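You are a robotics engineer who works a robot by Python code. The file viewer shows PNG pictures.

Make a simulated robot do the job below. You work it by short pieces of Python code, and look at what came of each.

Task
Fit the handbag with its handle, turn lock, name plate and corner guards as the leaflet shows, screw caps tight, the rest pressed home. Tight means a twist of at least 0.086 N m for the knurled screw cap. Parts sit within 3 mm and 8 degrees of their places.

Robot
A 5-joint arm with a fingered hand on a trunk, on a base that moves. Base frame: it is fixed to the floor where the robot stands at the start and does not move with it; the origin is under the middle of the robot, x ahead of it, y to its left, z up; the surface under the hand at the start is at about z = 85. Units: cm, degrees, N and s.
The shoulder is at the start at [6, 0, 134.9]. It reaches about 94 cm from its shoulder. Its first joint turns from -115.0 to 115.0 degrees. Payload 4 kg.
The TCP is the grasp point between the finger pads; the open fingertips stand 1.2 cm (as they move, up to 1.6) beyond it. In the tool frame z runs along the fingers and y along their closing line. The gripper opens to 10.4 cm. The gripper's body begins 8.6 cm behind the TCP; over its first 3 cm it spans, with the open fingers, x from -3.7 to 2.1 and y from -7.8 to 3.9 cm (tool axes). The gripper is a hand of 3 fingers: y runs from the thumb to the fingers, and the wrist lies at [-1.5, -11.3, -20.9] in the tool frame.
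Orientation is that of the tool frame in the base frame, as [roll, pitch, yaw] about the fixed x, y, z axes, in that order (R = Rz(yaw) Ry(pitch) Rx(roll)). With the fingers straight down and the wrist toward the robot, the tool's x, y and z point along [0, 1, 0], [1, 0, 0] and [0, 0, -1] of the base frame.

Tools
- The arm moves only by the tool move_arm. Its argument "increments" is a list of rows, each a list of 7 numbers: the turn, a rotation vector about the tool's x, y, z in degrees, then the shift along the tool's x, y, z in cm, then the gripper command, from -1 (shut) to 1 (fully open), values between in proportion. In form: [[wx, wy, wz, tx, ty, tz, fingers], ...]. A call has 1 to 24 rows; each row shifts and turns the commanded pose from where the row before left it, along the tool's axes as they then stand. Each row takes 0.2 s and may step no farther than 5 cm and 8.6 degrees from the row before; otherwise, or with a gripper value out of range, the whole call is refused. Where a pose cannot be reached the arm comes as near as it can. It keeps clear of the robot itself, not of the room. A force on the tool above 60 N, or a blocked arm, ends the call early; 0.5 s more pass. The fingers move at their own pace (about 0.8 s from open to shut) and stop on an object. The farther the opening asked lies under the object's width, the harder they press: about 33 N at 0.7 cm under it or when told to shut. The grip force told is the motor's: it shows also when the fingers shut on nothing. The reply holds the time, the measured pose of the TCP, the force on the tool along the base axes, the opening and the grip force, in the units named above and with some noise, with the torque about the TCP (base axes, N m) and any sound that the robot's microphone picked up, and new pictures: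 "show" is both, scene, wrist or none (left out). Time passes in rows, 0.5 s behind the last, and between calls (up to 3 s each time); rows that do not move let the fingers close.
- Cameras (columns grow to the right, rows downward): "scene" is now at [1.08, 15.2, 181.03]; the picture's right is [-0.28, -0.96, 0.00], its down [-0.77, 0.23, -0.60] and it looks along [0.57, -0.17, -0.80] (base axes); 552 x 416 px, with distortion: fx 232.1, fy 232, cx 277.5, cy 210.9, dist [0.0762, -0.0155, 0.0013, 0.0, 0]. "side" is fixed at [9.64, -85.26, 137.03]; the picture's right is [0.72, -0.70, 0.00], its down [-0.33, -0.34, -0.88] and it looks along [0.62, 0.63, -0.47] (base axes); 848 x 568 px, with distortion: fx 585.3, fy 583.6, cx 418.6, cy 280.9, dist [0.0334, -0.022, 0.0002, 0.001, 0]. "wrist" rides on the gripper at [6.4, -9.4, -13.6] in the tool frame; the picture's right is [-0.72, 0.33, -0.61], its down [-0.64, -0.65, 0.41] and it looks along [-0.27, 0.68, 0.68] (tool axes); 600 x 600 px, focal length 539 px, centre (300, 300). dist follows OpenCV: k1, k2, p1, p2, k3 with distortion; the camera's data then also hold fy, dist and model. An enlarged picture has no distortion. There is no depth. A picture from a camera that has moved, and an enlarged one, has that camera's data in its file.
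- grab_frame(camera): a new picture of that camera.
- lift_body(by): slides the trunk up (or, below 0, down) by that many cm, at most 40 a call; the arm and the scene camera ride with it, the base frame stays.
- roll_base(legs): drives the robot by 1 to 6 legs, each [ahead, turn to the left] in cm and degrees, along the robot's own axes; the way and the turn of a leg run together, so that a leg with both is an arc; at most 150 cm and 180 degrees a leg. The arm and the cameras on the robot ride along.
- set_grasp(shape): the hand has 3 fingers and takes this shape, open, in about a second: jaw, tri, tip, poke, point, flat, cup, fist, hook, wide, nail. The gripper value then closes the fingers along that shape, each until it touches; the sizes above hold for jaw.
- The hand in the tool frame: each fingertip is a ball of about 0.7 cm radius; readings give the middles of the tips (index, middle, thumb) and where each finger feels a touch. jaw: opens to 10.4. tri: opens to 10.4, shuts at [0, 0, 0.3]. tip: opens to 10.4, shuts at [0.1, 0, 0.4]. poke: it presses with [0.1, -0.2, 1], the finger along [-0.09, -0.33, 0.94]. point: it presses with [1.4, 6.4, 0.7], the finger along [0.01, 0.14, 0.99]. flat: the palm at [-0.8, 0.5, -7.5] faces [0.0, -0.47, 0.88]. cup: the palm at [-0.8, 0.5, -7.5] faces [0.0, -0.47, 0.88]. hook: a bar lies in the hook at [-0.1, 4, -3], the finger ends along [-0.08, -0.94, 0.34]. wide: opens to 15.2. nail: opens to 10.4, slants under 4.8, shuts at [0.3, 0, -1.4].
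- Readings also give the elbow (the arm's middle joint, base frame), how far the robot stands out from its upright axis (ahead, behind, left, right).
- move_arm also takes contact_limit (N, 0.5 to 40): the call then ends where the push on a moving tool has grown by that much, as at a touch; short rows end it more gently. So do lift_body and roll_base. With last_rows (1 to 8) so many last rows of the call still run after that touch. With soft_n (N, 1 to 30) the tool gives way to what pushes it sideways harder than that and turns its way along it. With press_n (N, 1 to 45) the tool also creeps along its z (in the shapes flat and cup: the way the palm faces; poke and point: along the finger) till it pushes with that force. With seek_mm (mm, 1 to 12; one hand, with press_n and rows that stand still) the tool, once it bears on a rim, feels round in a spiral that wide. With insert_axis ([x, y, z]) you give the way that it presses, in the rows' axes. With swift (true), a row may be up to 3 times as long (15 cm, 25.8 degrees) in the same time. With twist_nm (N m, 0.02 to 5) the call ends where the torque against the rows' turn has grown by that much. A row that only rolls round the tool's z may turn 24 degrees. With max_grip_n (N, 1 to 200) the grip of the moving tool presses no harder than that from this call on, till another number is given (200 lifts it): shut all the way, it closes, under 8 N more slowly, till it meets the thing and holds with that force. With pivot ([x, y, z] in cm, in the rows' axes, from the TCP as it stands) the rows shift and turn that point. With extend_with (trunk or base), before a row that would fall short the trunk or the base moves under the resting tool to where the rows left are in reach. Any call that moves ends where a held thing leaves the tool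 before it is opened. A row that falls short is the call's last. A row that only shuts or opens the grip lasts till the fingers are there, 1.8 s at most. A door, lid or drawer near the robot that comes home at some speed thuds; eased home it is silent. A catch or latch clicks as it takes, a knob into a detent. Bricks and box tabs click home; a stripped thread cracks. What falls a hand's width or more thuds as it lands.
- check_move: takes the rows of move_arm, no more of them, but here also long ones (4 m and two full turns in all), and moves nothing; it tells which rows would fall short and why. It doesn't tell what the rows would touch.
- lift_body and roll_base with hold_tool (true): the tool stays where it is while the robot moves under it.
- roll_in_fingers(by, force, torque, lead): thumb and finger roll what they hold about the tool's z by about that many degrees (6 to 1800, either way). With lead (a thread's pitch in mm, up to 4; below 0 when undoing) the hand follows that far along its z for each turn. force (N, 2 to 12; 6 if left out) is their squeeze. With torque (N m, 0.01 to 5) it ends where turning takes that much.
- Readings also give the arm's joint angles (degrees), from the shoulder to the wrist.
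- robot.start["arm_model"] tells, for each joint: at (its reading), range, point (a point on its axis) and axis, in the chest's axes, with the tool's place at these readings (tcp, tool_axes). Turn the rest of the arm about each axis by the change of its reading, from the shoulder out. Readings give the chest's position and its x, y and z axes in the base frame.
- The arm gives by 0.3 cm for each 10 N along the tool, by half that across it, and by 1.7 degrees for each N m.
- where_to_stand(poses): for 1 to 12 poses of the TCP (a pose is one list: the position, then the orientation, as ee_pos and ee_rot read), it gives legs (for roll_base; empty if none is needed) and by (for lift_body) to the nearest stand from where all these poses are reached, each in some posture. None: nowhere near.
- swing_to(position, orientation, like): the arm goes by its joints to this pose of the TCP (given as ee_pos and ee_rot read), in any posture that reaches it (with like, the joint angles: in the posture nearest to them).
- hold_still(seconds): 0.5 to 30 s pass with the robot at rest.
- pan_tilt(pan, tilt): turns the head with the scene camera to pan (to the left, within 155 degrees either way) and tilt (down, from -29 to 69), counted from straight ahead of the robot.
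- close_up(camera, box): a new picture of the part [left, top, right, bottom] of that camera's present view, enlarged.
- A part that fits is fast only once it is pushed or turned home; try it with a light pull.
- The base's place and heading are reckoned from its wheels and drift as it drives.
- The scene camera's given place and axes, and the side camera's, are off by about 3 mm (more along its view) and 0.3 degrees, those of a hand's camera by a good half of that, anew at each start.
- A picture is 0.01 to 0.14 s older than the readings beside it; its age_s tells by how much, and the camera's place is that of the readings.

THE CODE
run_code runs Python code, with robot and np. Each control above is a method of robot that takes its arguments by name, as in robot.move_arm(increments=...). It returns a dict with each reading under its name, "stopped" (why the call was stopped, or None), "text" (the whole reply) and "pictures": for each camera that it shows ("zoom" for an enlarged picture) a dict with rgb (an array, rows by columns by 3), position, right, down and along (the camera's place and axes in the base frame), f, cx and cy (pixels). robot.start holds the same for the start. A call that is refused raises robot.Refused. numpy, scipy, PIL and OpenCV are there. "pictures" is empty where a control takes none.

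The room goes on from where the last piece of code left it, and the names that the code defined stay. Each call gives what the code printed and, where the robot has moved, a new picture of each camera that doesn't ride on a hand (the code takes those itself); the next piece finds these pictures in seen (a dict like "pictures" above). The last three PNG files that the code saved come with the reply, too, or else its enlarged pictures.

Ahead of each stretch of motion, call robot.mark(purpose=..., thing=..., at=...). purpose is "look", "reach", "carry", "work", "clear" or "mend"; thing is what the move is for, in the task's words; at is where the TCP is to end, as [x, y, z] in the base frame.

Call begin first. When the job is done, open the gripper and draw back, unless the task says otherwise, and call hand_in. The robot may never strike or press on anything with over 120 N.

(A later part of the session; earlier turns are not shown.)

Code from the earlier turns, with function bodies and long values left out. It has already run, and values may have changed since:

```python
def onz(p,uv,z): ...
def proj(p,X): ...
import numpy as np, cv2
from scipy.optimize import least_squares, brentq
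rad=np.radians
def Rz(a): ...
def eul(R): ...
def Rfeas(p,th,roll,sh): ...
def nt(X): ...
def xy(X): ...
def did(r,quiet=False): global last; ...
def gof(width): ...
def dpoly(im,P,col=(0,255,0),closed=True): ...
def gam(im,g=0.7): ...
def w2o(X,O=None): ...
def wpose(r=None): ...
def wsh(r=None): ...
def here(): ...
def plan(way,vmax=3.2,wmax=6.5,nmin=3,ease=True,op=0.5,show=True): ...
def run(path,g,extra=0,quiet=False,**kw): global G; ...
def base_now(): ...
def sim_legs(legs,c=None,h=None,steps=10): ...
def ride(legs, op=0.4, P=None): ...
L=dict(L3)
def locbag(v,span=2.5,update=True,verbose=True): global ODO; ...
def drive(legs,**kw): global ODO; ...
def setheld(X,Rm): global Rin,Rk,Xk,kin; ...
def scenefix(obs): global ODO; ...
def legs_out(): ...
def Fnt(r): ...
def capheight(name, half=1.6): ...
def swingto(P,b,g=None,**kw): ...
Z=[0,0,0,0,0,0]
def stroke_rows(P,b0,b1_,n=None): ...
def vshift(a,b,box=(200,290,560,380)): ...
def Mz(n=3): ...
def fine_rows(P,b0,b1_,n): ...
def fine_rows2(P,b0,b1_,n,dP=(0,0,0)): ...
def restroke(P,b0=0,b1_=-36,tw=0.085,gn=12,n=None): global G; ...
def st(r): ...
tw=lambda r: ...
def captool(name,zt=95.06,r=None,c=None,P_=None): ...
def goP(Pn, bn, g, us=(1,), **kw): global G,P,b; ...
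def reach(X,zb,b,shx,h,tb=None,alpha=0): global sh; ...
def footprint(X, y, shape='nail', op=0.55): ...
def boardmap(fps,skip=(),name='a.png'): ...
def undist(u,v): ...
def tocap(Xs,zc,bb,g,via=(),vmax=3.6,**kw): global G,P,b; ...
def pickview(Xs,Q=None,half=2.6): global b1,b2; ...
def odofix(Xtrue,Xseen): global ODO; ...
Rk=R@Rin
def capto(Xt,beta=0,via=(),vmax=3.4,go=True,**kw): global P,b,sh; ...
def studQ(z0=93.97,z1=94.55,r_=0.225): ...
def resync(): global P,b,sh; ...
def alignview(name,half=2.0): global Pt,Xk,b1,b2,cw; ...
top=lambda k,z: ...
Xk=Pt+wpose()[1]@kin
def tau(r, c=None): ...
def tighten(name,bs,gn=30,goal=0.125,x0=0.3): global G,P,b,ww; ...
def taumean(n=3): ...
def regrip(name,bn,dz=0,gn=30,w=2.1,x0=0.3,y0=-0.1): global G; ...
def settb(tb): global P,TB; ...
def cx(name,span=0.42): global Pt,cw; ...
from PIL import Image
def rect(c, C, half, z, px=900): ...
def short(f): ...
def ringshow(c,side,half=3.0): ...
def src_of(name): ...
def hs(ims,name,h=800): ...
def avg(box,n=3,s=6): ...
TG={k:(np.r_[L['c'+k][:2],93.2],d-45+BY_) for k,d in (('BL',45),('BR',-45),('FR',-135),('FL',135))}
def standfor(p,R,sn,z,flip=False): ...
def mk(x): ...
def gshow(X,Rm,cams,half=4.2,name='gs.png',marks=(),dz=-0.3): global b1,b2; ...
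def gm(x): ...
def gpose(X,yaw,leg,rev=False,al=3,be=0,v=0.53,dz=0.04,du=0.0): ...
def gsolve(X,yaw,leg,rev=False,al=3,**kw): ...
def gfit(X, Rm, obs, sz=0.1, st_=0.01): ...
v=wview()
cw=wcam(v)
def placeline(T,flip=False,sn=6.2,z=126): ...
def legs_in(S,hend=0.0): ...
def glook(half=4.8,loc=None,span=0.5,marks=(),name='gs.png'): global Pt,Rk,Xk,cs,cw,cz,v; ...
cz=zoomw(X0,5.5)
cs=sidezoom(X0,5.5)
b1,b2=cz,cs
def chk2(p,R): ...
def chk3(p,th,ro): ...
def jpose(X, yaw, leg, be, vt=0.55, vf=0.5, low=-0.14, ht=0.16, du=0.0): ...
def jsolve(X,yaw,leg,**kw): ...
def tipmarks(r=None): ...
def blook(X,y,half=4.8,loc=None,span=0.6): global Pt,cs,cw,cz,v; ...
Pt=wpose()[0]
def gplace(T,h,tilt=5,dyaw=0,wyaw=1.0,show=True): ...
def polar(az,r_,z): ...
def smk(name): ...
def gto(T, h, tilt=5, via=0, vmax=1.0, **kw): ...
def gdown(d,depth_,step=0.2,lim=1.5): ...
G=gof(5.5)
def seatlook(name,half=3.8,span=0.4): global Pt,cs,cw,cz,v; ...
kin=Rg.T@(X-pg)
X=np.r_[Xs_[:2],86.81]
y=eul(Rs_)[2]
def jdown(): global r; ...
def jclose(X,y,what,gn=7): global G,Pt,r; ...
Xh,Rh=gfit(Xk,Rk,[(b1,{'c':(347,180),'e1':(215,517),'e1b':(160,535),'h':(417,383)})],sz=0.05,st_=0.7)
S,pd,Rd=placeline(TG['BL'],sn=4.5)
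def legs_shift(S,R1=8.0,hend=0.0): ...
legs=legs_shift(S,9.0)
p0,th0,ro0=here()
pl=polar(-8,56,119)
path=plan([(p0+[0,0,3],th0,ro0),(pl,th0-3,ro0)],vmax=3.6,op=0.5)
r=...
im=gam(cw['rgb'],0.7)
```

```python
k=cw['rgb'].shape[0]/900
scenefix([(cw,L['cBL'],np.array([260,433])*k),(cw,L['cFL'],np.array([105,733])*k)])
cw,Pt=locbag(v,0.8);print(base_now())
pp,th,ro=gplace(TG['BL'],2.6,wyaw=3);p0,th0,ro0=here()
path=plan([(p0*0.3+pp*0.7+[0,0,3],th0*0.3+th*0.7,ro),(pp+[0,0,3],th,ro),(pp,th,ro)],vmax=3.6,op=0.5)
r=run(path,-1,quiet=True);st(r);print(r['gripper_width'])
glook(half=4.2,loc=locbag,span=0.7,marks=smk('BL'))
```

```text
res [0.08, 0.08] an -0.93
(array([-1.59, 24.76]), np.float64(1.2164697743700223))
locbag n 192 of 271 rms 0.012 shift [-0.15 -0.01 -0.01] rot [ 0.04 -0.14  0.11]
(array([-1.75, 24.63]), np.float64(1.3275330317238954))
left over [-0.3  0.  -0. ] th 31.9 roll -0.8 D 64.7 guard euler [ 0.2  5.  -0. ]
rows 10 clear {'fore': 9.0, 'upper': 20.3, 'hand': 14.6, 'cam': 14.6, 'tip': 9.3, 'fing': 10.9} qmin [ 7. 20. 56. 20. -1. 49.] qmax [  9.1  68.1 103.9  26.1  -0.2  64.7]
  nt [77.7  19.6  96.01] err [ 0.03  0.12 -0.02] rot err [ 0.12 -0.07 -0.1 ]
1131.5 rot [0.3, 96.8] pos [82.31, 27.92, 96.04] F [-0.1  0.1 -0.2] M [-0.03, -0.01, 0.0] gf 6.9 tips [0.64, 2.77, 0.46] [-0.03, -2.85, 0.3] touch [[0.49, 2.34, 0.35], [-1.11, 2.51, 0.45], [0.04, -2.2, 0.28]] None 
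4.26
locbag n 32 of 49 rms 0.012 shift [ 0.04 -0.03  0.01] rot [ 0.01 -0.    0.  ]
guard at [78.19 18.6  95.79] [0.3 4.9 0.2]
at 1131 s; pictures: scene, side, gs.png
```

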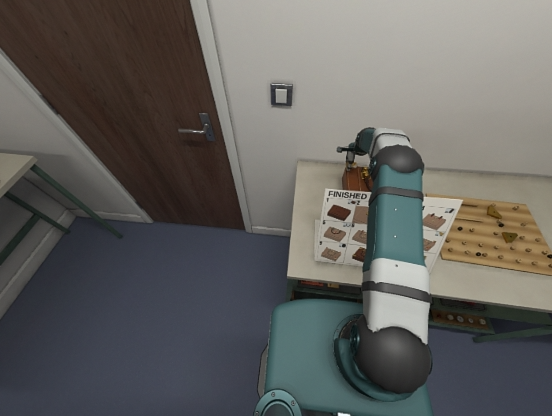

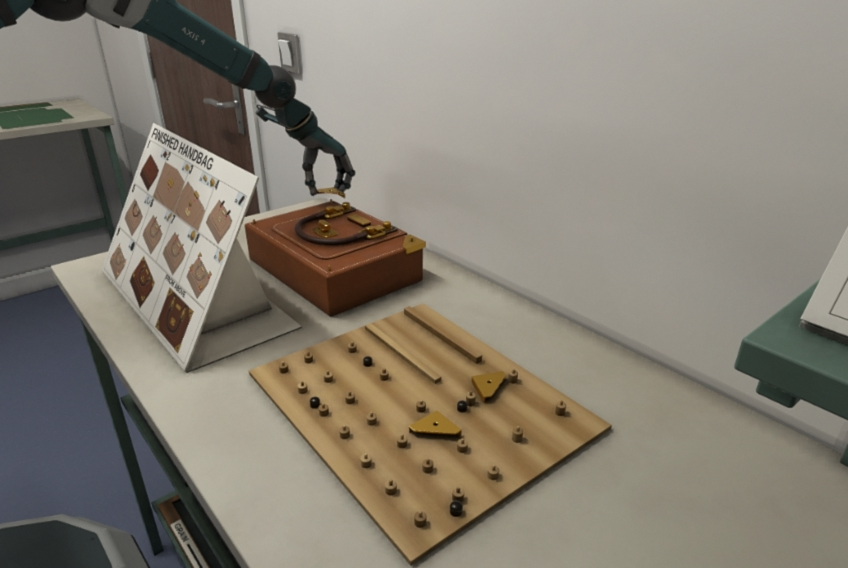

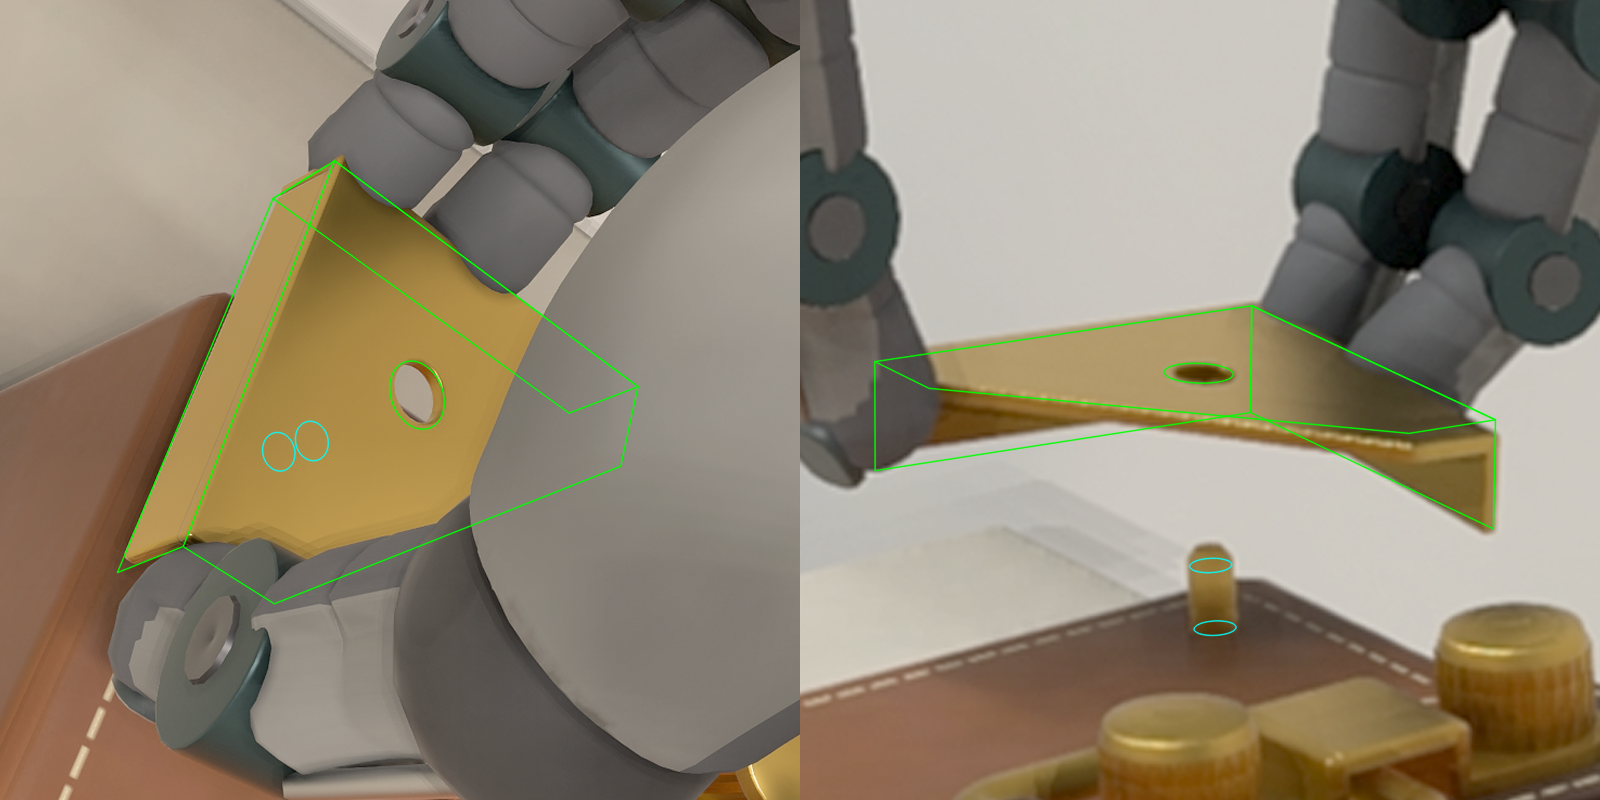

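```python
Xh,Rh=gfit(Xk,Rk,[(b1,{'c':(341,156),'e1':(190,535),'h':(417,393)}),(b2,{'c':(1250-800,302),'e2':(1498-800,436),'k2':(1412-800,449),'h':(1202-800,372)})],sz=0.1,st_=4.0)
print((eul(Rh)-[0,0,TG['BL'][1]]).round(1));setheld(Xh,Rh)
r=gto(TG['BL'],1.15,tilt=6)
glook(half=3.6,loc=locbag,span=0.4,marks=smk('BL'));print(nt(L['cBL']))
```

```text
gfit [-0.01 -0.    0.01  0.02  0.   -0.02  0.07 -0.01 -0.01  0.   -0.01 -0.01 -0.    0.02] moved [ 0.04 -0.   -0.02] rot [ 2.75  0.92 -0.65] -> [78.23 18.6  95.76]
[ 3.   5.9 -0.5]
left over [ 1.9 -0.2  0.1] th 32.0 roll -1.7 D 64.7 guard euler [2.4 5.8 0.4]
  nt [77.69 19.46 94.64] err [ 0.08 -0.02  0.05] rot err [ 0.13  0.07 -0.17]
1132.3 rot [0.8, 97.5] pos [82.3, 27.75, 94.65] F [-0.5 -0.2 -1.7] M [0.0, -0.02, -0.01] gf 6.7 tips [0.64, 2.77, 0.46] [-0.03, -2.85, 0.3] touch [[0.58, 2.41, 0.42], [-1.11, 2.59, 0.44], [0.1, -2.17, 0.29]] None 
4.26
locbag n 31 of 47 rms 0.01 shift [-0.02 -0.08  0.1 ] rot [-0.06 -0.01 -0.01]
guard at [78.17 18.42 94.5 ] [2.6 5.9 0.5]
[78.12 18.51 93.88]
at 1132 s; pictures: scene, side, gs.png
```

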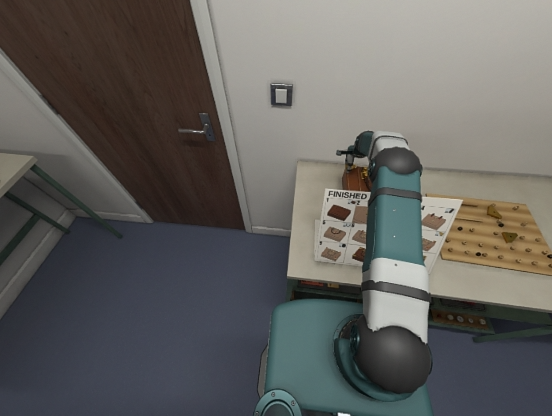

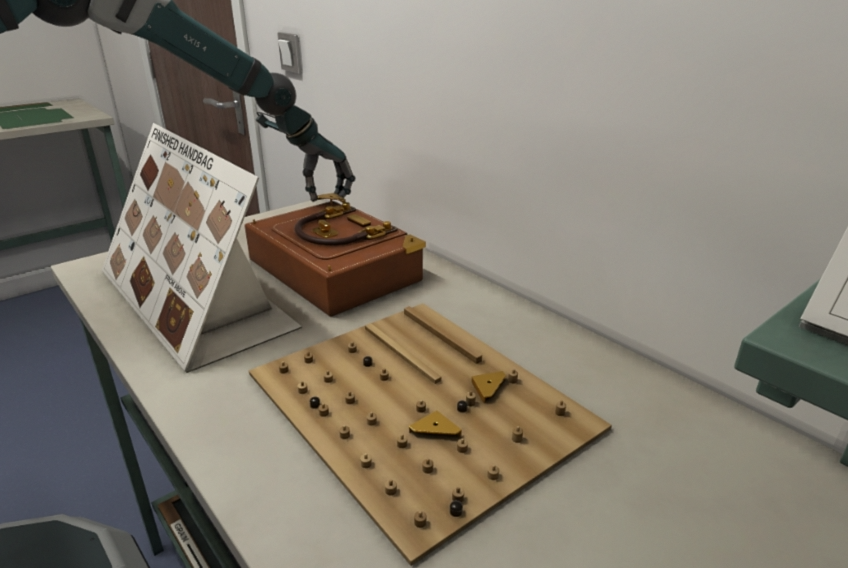

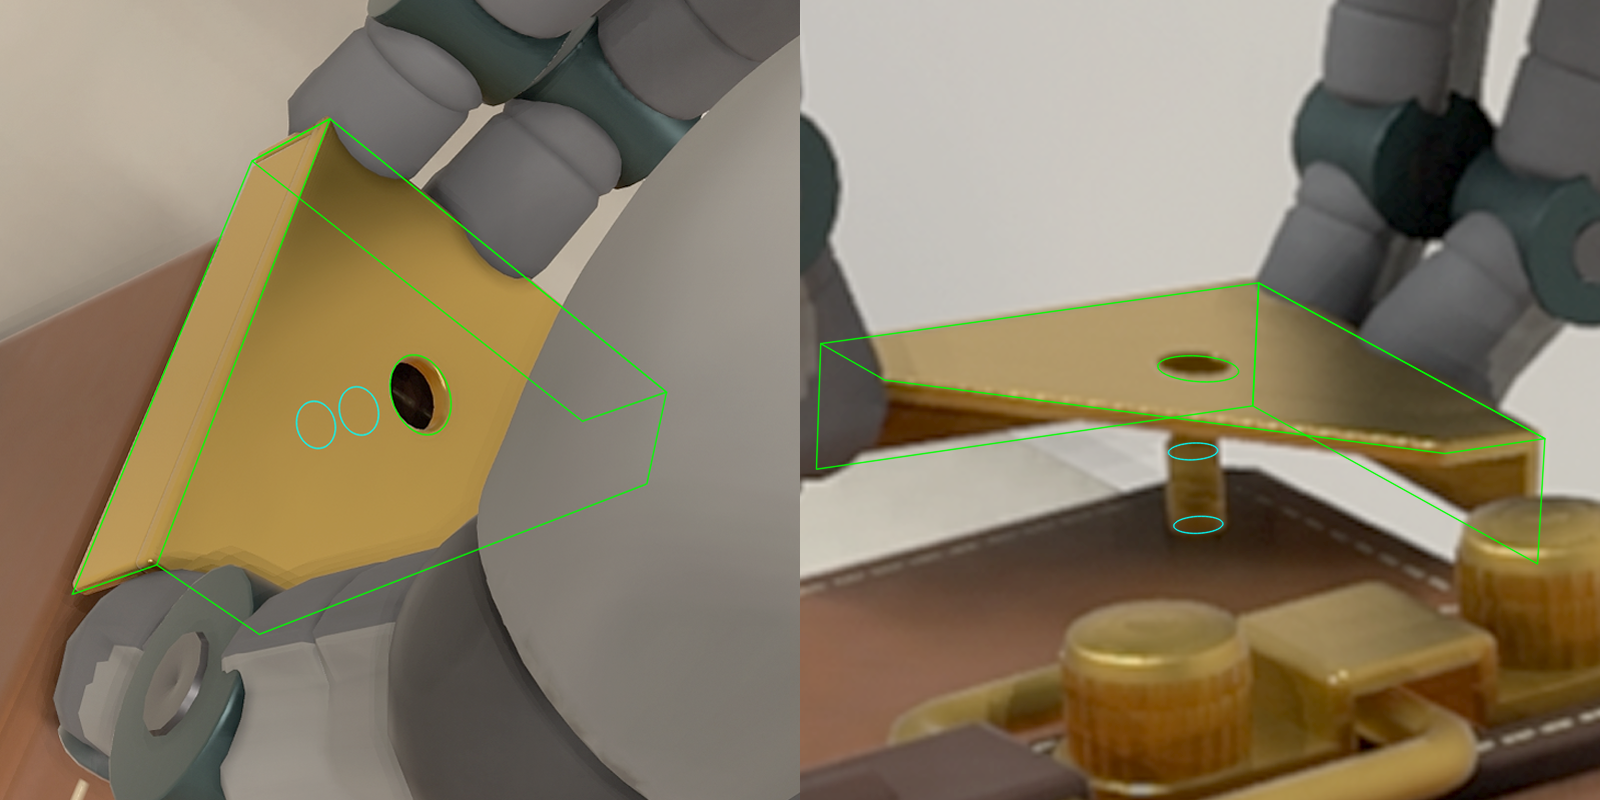

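```python
r=gdown((TG['BL'][0]-Xk)*[1,1,0]*0.8,1.1,lim=2.0)
glook(half=3.6,loc=locbag,span=0.4,marks=smk('BL'))
```

```text
STOPPED stopped in row 6: the force on the tool changed by as much as was asked; the commanded pose now lies on the row's line, as far along as the tool got
  nt [77.65 19.48 94.06] err [0.03 0.01 0.52] rot err [-0.23 -0.05  0.42]
1134.1 rot [1.0, 97.9] pos [82.27, 27.83, 94.06] F [ 1.1 -0.5 -0.6] M [-0.02, 0.0, 0.03] gf 7.0 tips [0.64, 2.77, 0.46] [0.18, -2.72, 0.25] touch [[0.62, 2.4, 0.24], [-1.13, 2.54, 0.4], [0.3, -2.22, -0.01]] stopped in row 6: the force on the tool changed by as much as was asked; the commanded pose now lies on the row's line, as far along as the tool got 
4.24
locbag n 30 of 47 rms 0.008 shift [-0.03  0.1   0.  ] rot [ 0.01 -0.    0.01]
guard at [78.13 18.61 93.82] [2.3 5.8 0.9]
at 1134 s; pictures: scene, side, gs.png
```

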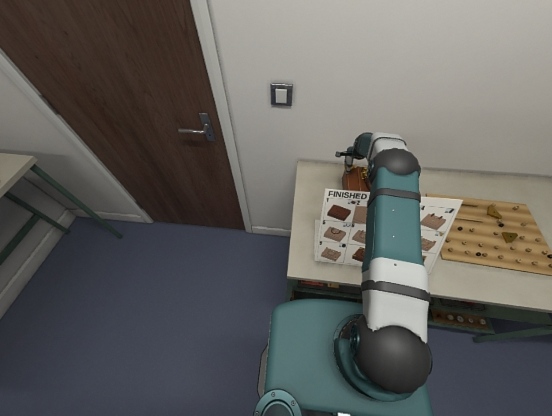

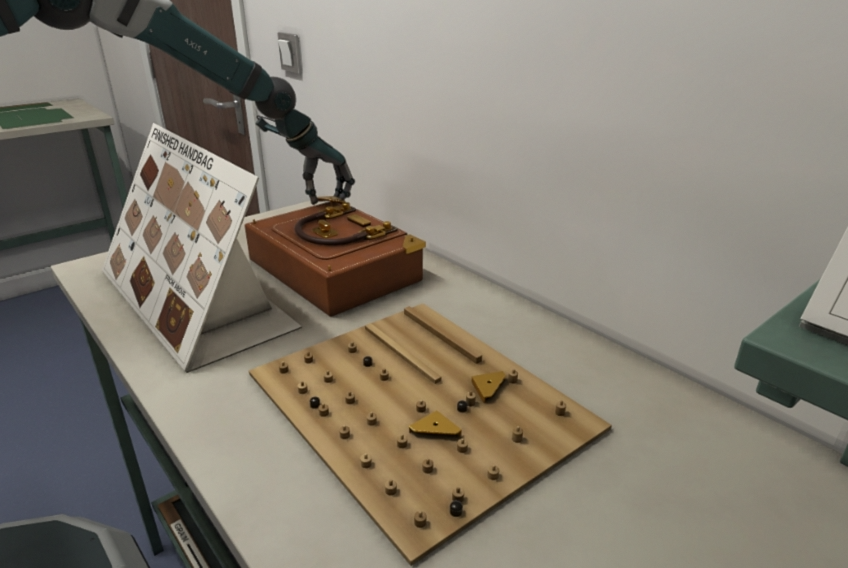

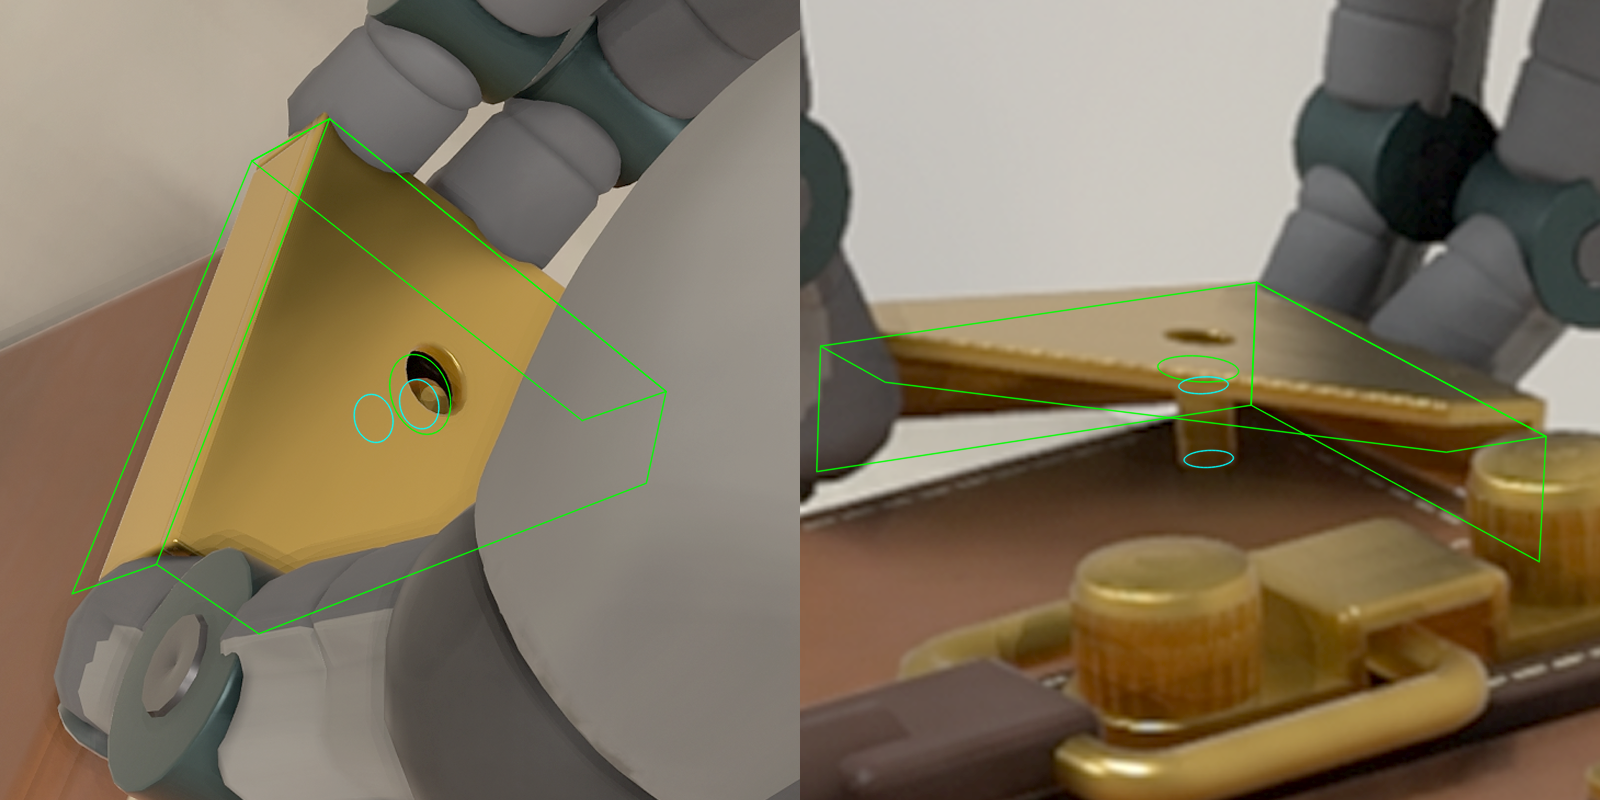

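```python
Xh,Rh=gfit(Xk,Rk,[(b1,{'c':(326,113),'e1':(176,541),'h':(436,378)}),(b2,{'c':(1256-800,281),'e2':(1543-800,398),'k2':(1452-800,406),'h':(1199-800,336)})],sz=0.3,st_=8.0)
print((eul(Rh)-[0,0,TG['BL'][1]]).round(1),'hole bottom',nt(Xh+Rh@[0,0,-0.17]),'stud',nt(L['cBL']))
print('stud tip seen',nt(onz(b1,(430,397),93.88)),proj(b2,np.r_[L['cBL'][:2],93.4]))
gshow(Xh,Rh,[cz,cs],1.6,marks=smk('BL'),dz=-0.2)
```

```text
gfit [-0.   -0.01  0.    0.01 -0.   -0.    0.01 -0.    0.03  0.01 -0.05 -0.01 -0.    0.01] moved [0.07 0.06 0.27] rot [-4.22  4.49  0.28] -> [78.2  18.67 94.09]
[-1.9 10.4  0.3] hole bottom [78.17 18.66 93.92] stud [78.12 18.51 93.88]
stud tip seen [78.13 18.53 93.88] [405.27 416.39]
at 1134 s; pictures: gs.png
```

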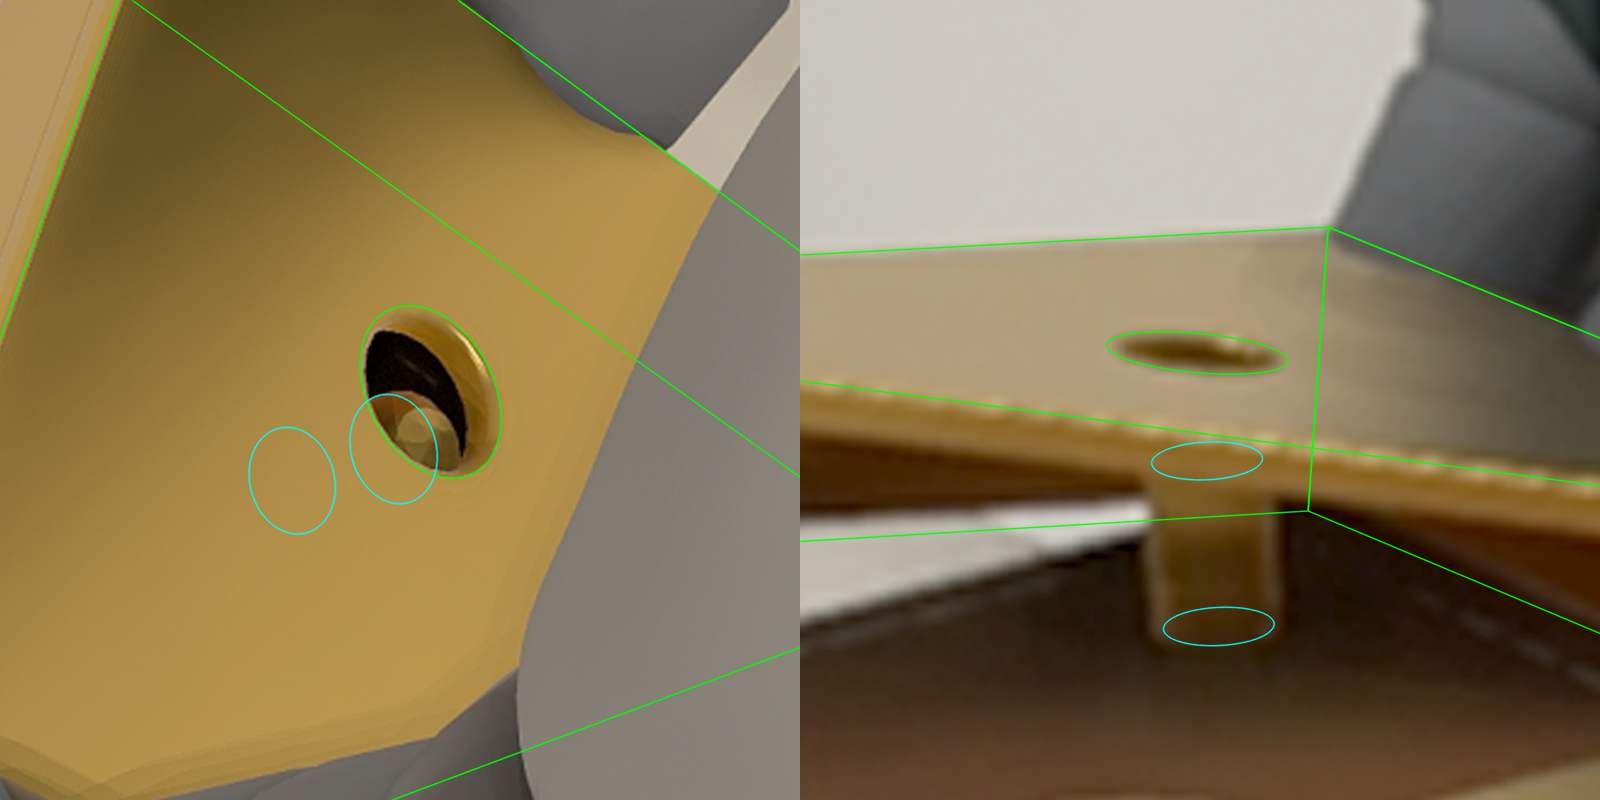

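```python
setheld(Xh,Rh)
d=(L['cBL']-(Xh+Rh@[0,0,-0.17]))*[1,1,0]
p0,th0,ro0=here();sh=wsh()[0]
pts=[(q,Rfeas(q,th0,ro0,sh)) for q in [p0+d*0.5+[0,0,0.04],p0+d+[0,0,0.04]]]
r=run(pts,-1,quiet=True);st(r)
glook(half=1.8,loc=locbag,span=0.4,marks=smk('BL'));print(nt(Xk+Rk@[0,0,-0.17]))
```

```text
nt [77.68 19.4  94.09] err [ 0.11 -0.02 -0.01] rot err [ 0.02 -0.    0.07]
1134.8 rot [1.0, 97.9] pos [82.39, 27.76, 94.04] F [2.4 0.5 0.1] M [0.03, -0.02, 0.1] gf 6.6 tips [0.64, 2.77, 0.46] [0.06, -2.61, 0.24] touch [[0.61, 2.49, 0.28], [-1.11, 2.6, 0.35], [0.16, -2.18, -0.04]] None 
locbag n 31 of 47 rms 0.008 shift [-0.04  0.13  0.03] rot [-0.01 -0.    0.06]
guard at [78.23 18.63 94.15] [-1.9 10.4  0.6]
[78.19 18.62 93.98]
at 1135 s; pictures: scene, side, gs.png
```

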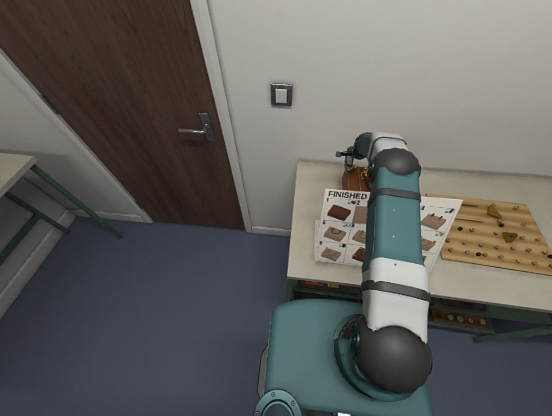

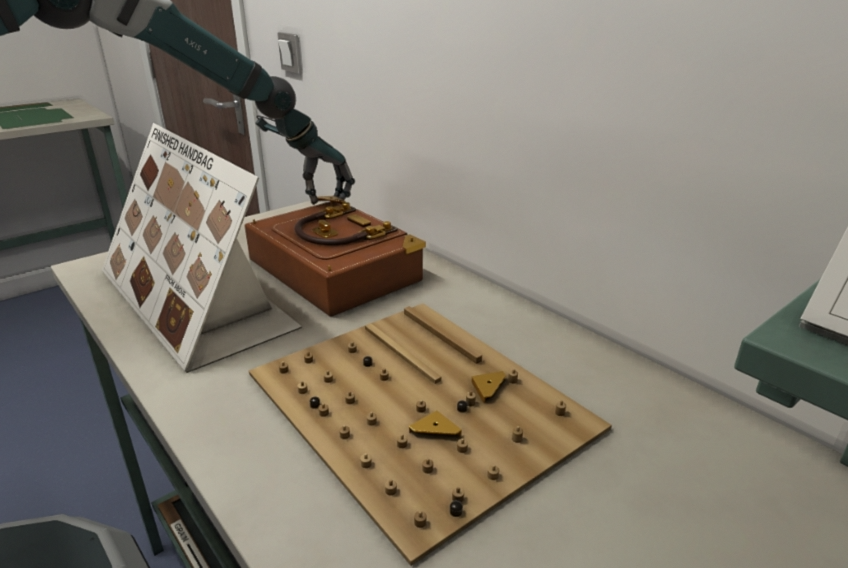

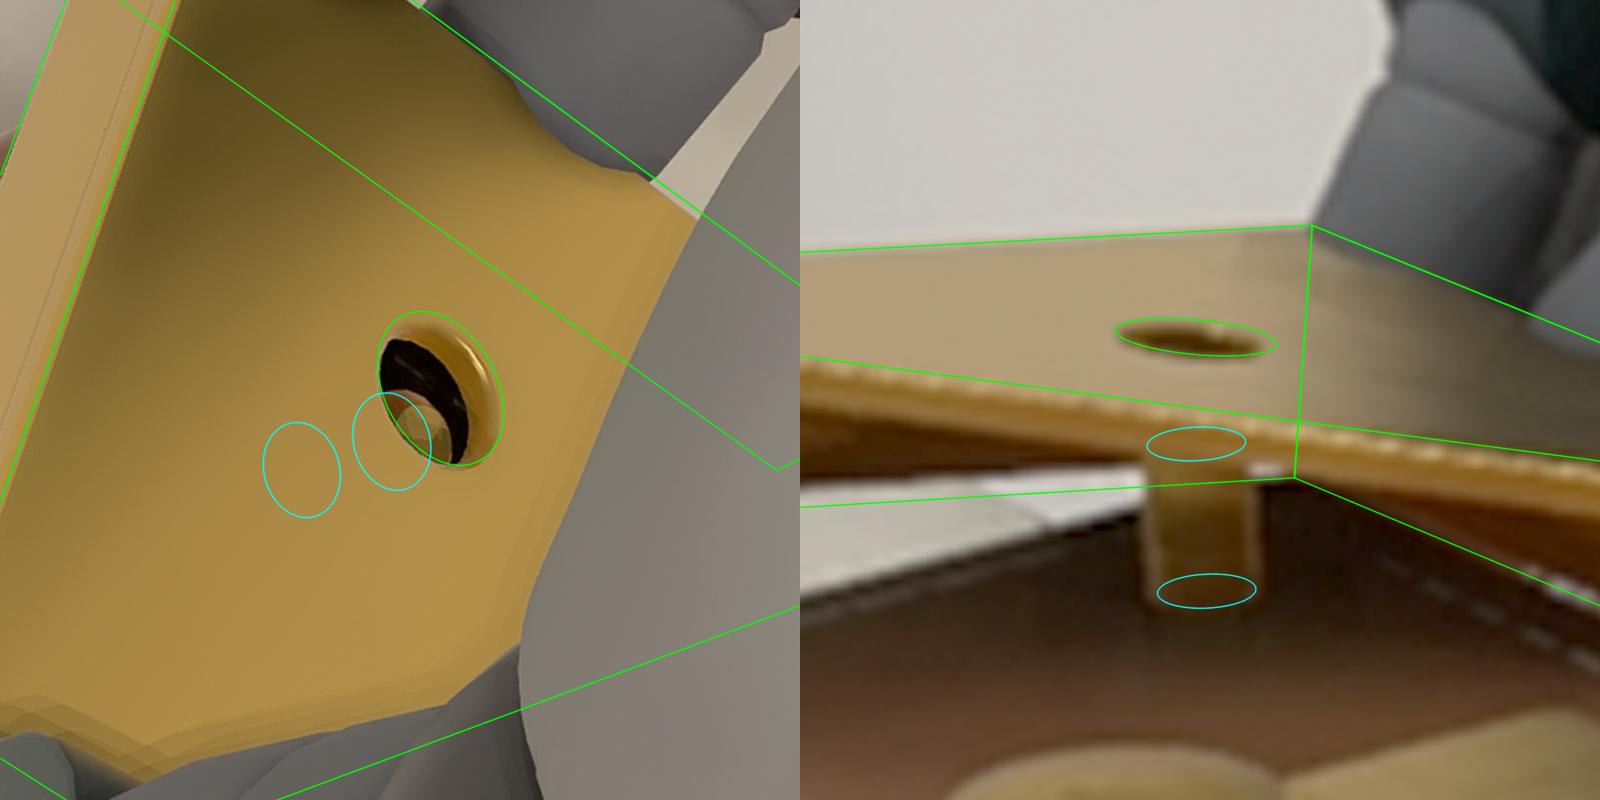

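```python
def gnudge(d,dth=0,n=2,lim=None,g=-1):
    # move the hole by d while the hand's lean changes by dth
    p0,th0,ro0=here();sh=wsh()[0];H=p0+Rfeas(p0,th0,ro0,sh)@kin;pts=[]
    for u in np.arange(1,n+1)/n:
        q=p0+d*u
        for i in range(3): Rq=Rfeas(q,th0+dth*u,ro0,sh);q=H+d*u-Rq@kin
        pts.append((q,Rq))
    kw={'contact_limit':lim} if lim else {}
    r=run(pts,g,quiet=True,**kw);st(r);return r
r=gnudge(xy([-0.06,-0.14,0.0]),3.5,3)
glook(half=1.8,loc=locbag,span=0.4,marks=smk('BL'));print(nt(Xk+Rk@[0,0,-0.17]))
```

```text
nt [77.5  19.4  94.13] err [-0.08  0.01  0.07] rot err [ 0.04 -0.01 -0.05]
1135.9 rot [1.1, 97.7] pos [82.23, 27.55, 94.08] F [3.6 1.4 0.9] M [0.01, 0.07, 0.06] gf 7.3 tips [0.59, 2.86, 0.43] [0.06, -2.61, 0.24] touch [[0.67, 2.55, 0.33], [-0.94, 2.51, 0.38], [0.21, -2.37, 0.32]] None 
locbag n 31 of 47 rms 0.009 shift [ 0.02 -0.06  0.04] rot [-0.02 -0.01 -0.07]
guard at [78.1  18.44 94.24] [-2.2  6.9  0.3]
[78.08 18.43 94.07]
at 1136 s; pictures: scene, side, gs.png
```

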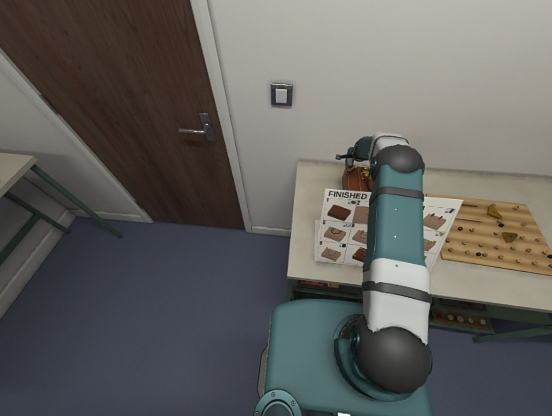

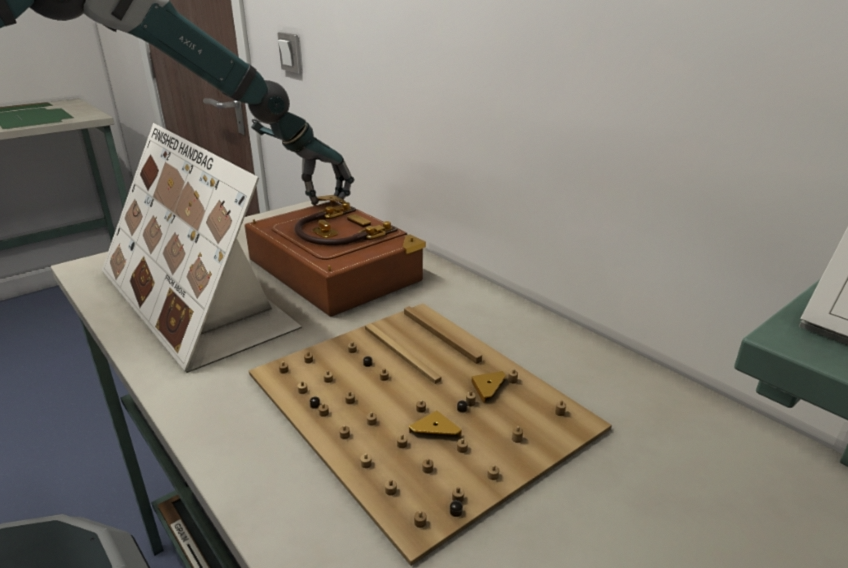

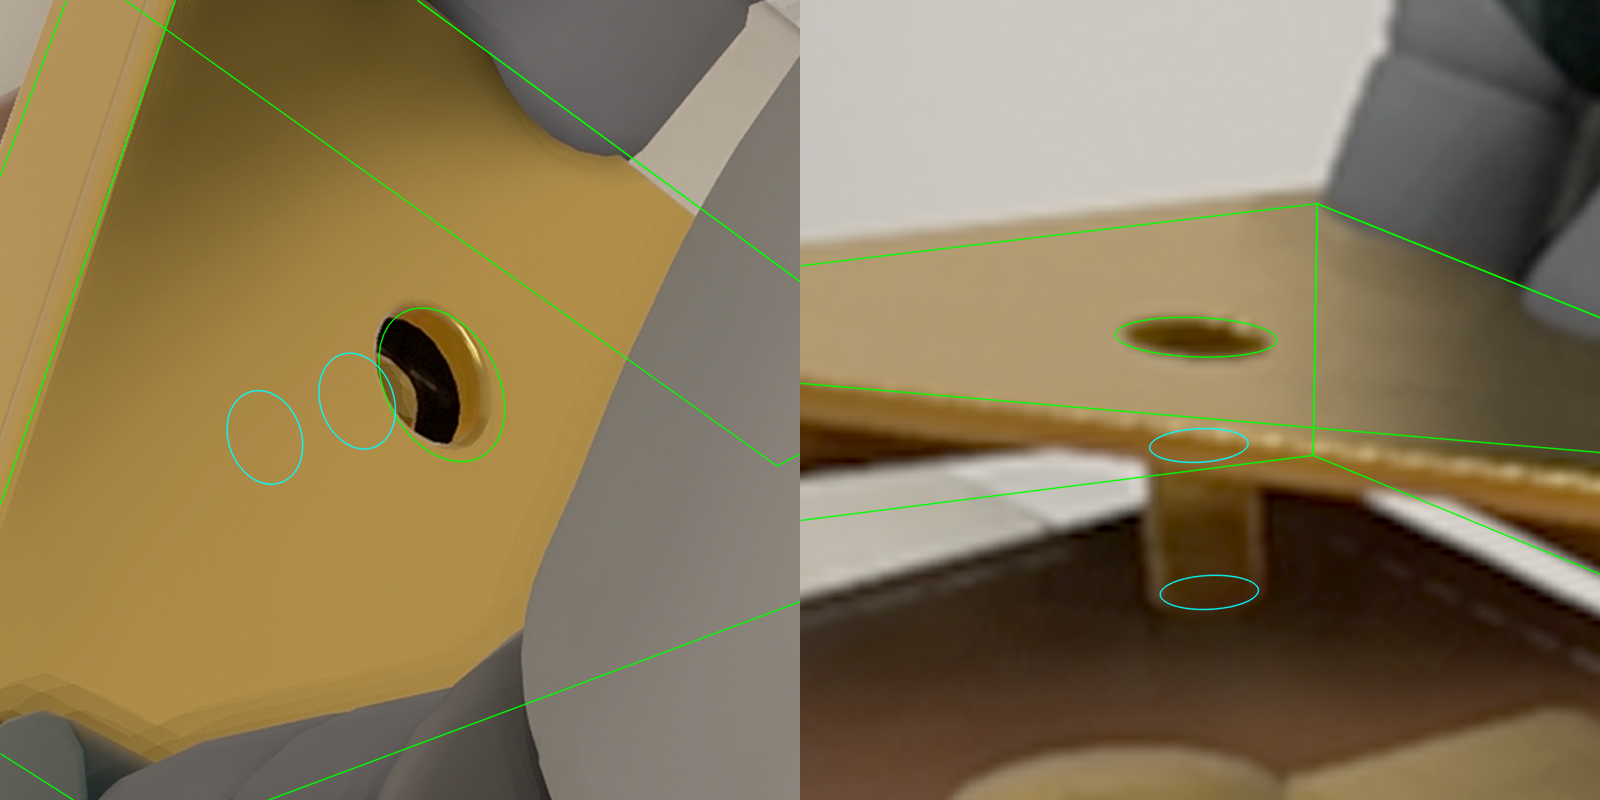

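```python
r=gnudge(xy([0.07,0.02,-0.30]),-4.5,3,lim=4)
glook(half=1.8,loc=locbag,span=0.4,marks=smk('BL'));print(nt(Xk+Rk@[0,0,-0.17]))
```

```text
nt [77.59 19.31 93.96] err [ 0.   -0.06  0.08] rot err [-0.08 -0.39 -0.  ]
1137.0 rot [1.0, 97.7] pos [82.3, 27.54, 94.01] F [3.  1.2 0.8] M [0.03, -0.04, 0.04] gf 7.4 tips [0.6, 2.78, 0.42] [-0.01, -2.53, 0.3] touch [[0.72, 2.31, 0.31], [-0.99, 2.59, 0.36], [0.17, -2.22, -0.37]] None 
locbag n 31 of 49 rms 0.008 shift [ 0.04 -0.01  0.03] rot [-0.02 -0.01  0.04]
guard at [78.21 18.39 94.01] [-1.8 11.   0.5]
[78.18 18.38 93.85]
at 1137 s; pictures: scene, side, gs.png
```

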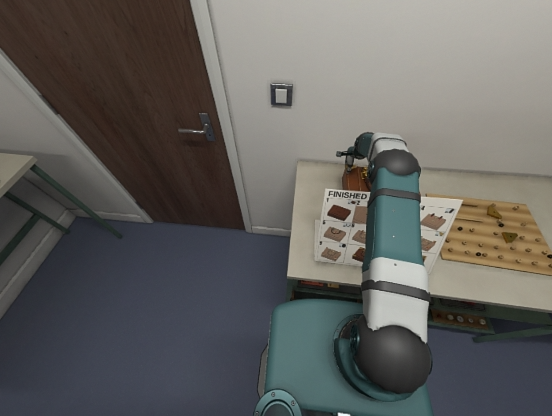

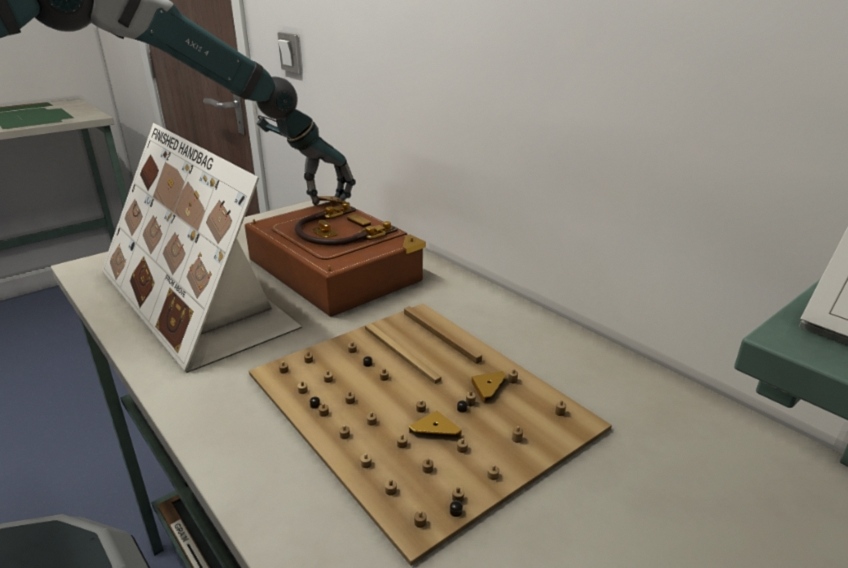

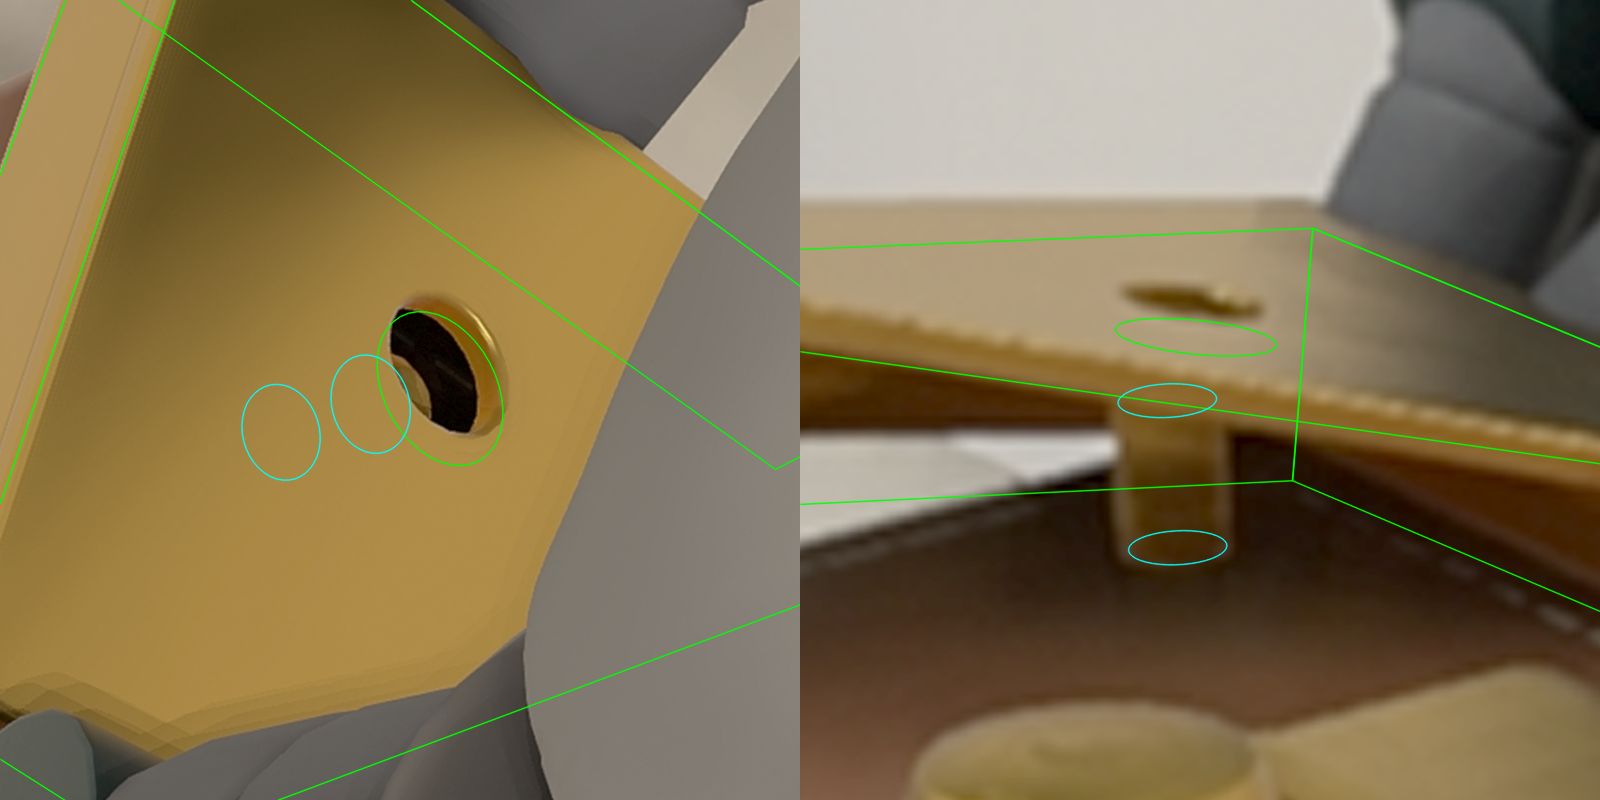

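```python
G=gof(4.75);r=did(robot.move_arm(increments=[Z+[G]],max_grip_n=7),True);st(r);print(r['gripper_width'])
seatlook('BL')
```

```text
1138.0 rot [1.0, 97.8] pos [82.22, 27.55, 93.84] F [ 1.7  0.3 -0.1] M [0.0, 0.02, 0.06] gf 0.1 tips [0.57, 3.13, 0.45] [-0.03, -2.84, 0.18] touch [None, None, [0.29, -2.75, 0.77]] None 
4.75
locbag n 22 of 46 rms 0.006 shift [-0.01  0.37  0.  ] rot [-0.   -0.   -0.04]
at 1138 s; pictures: scene, side, gs.png
```

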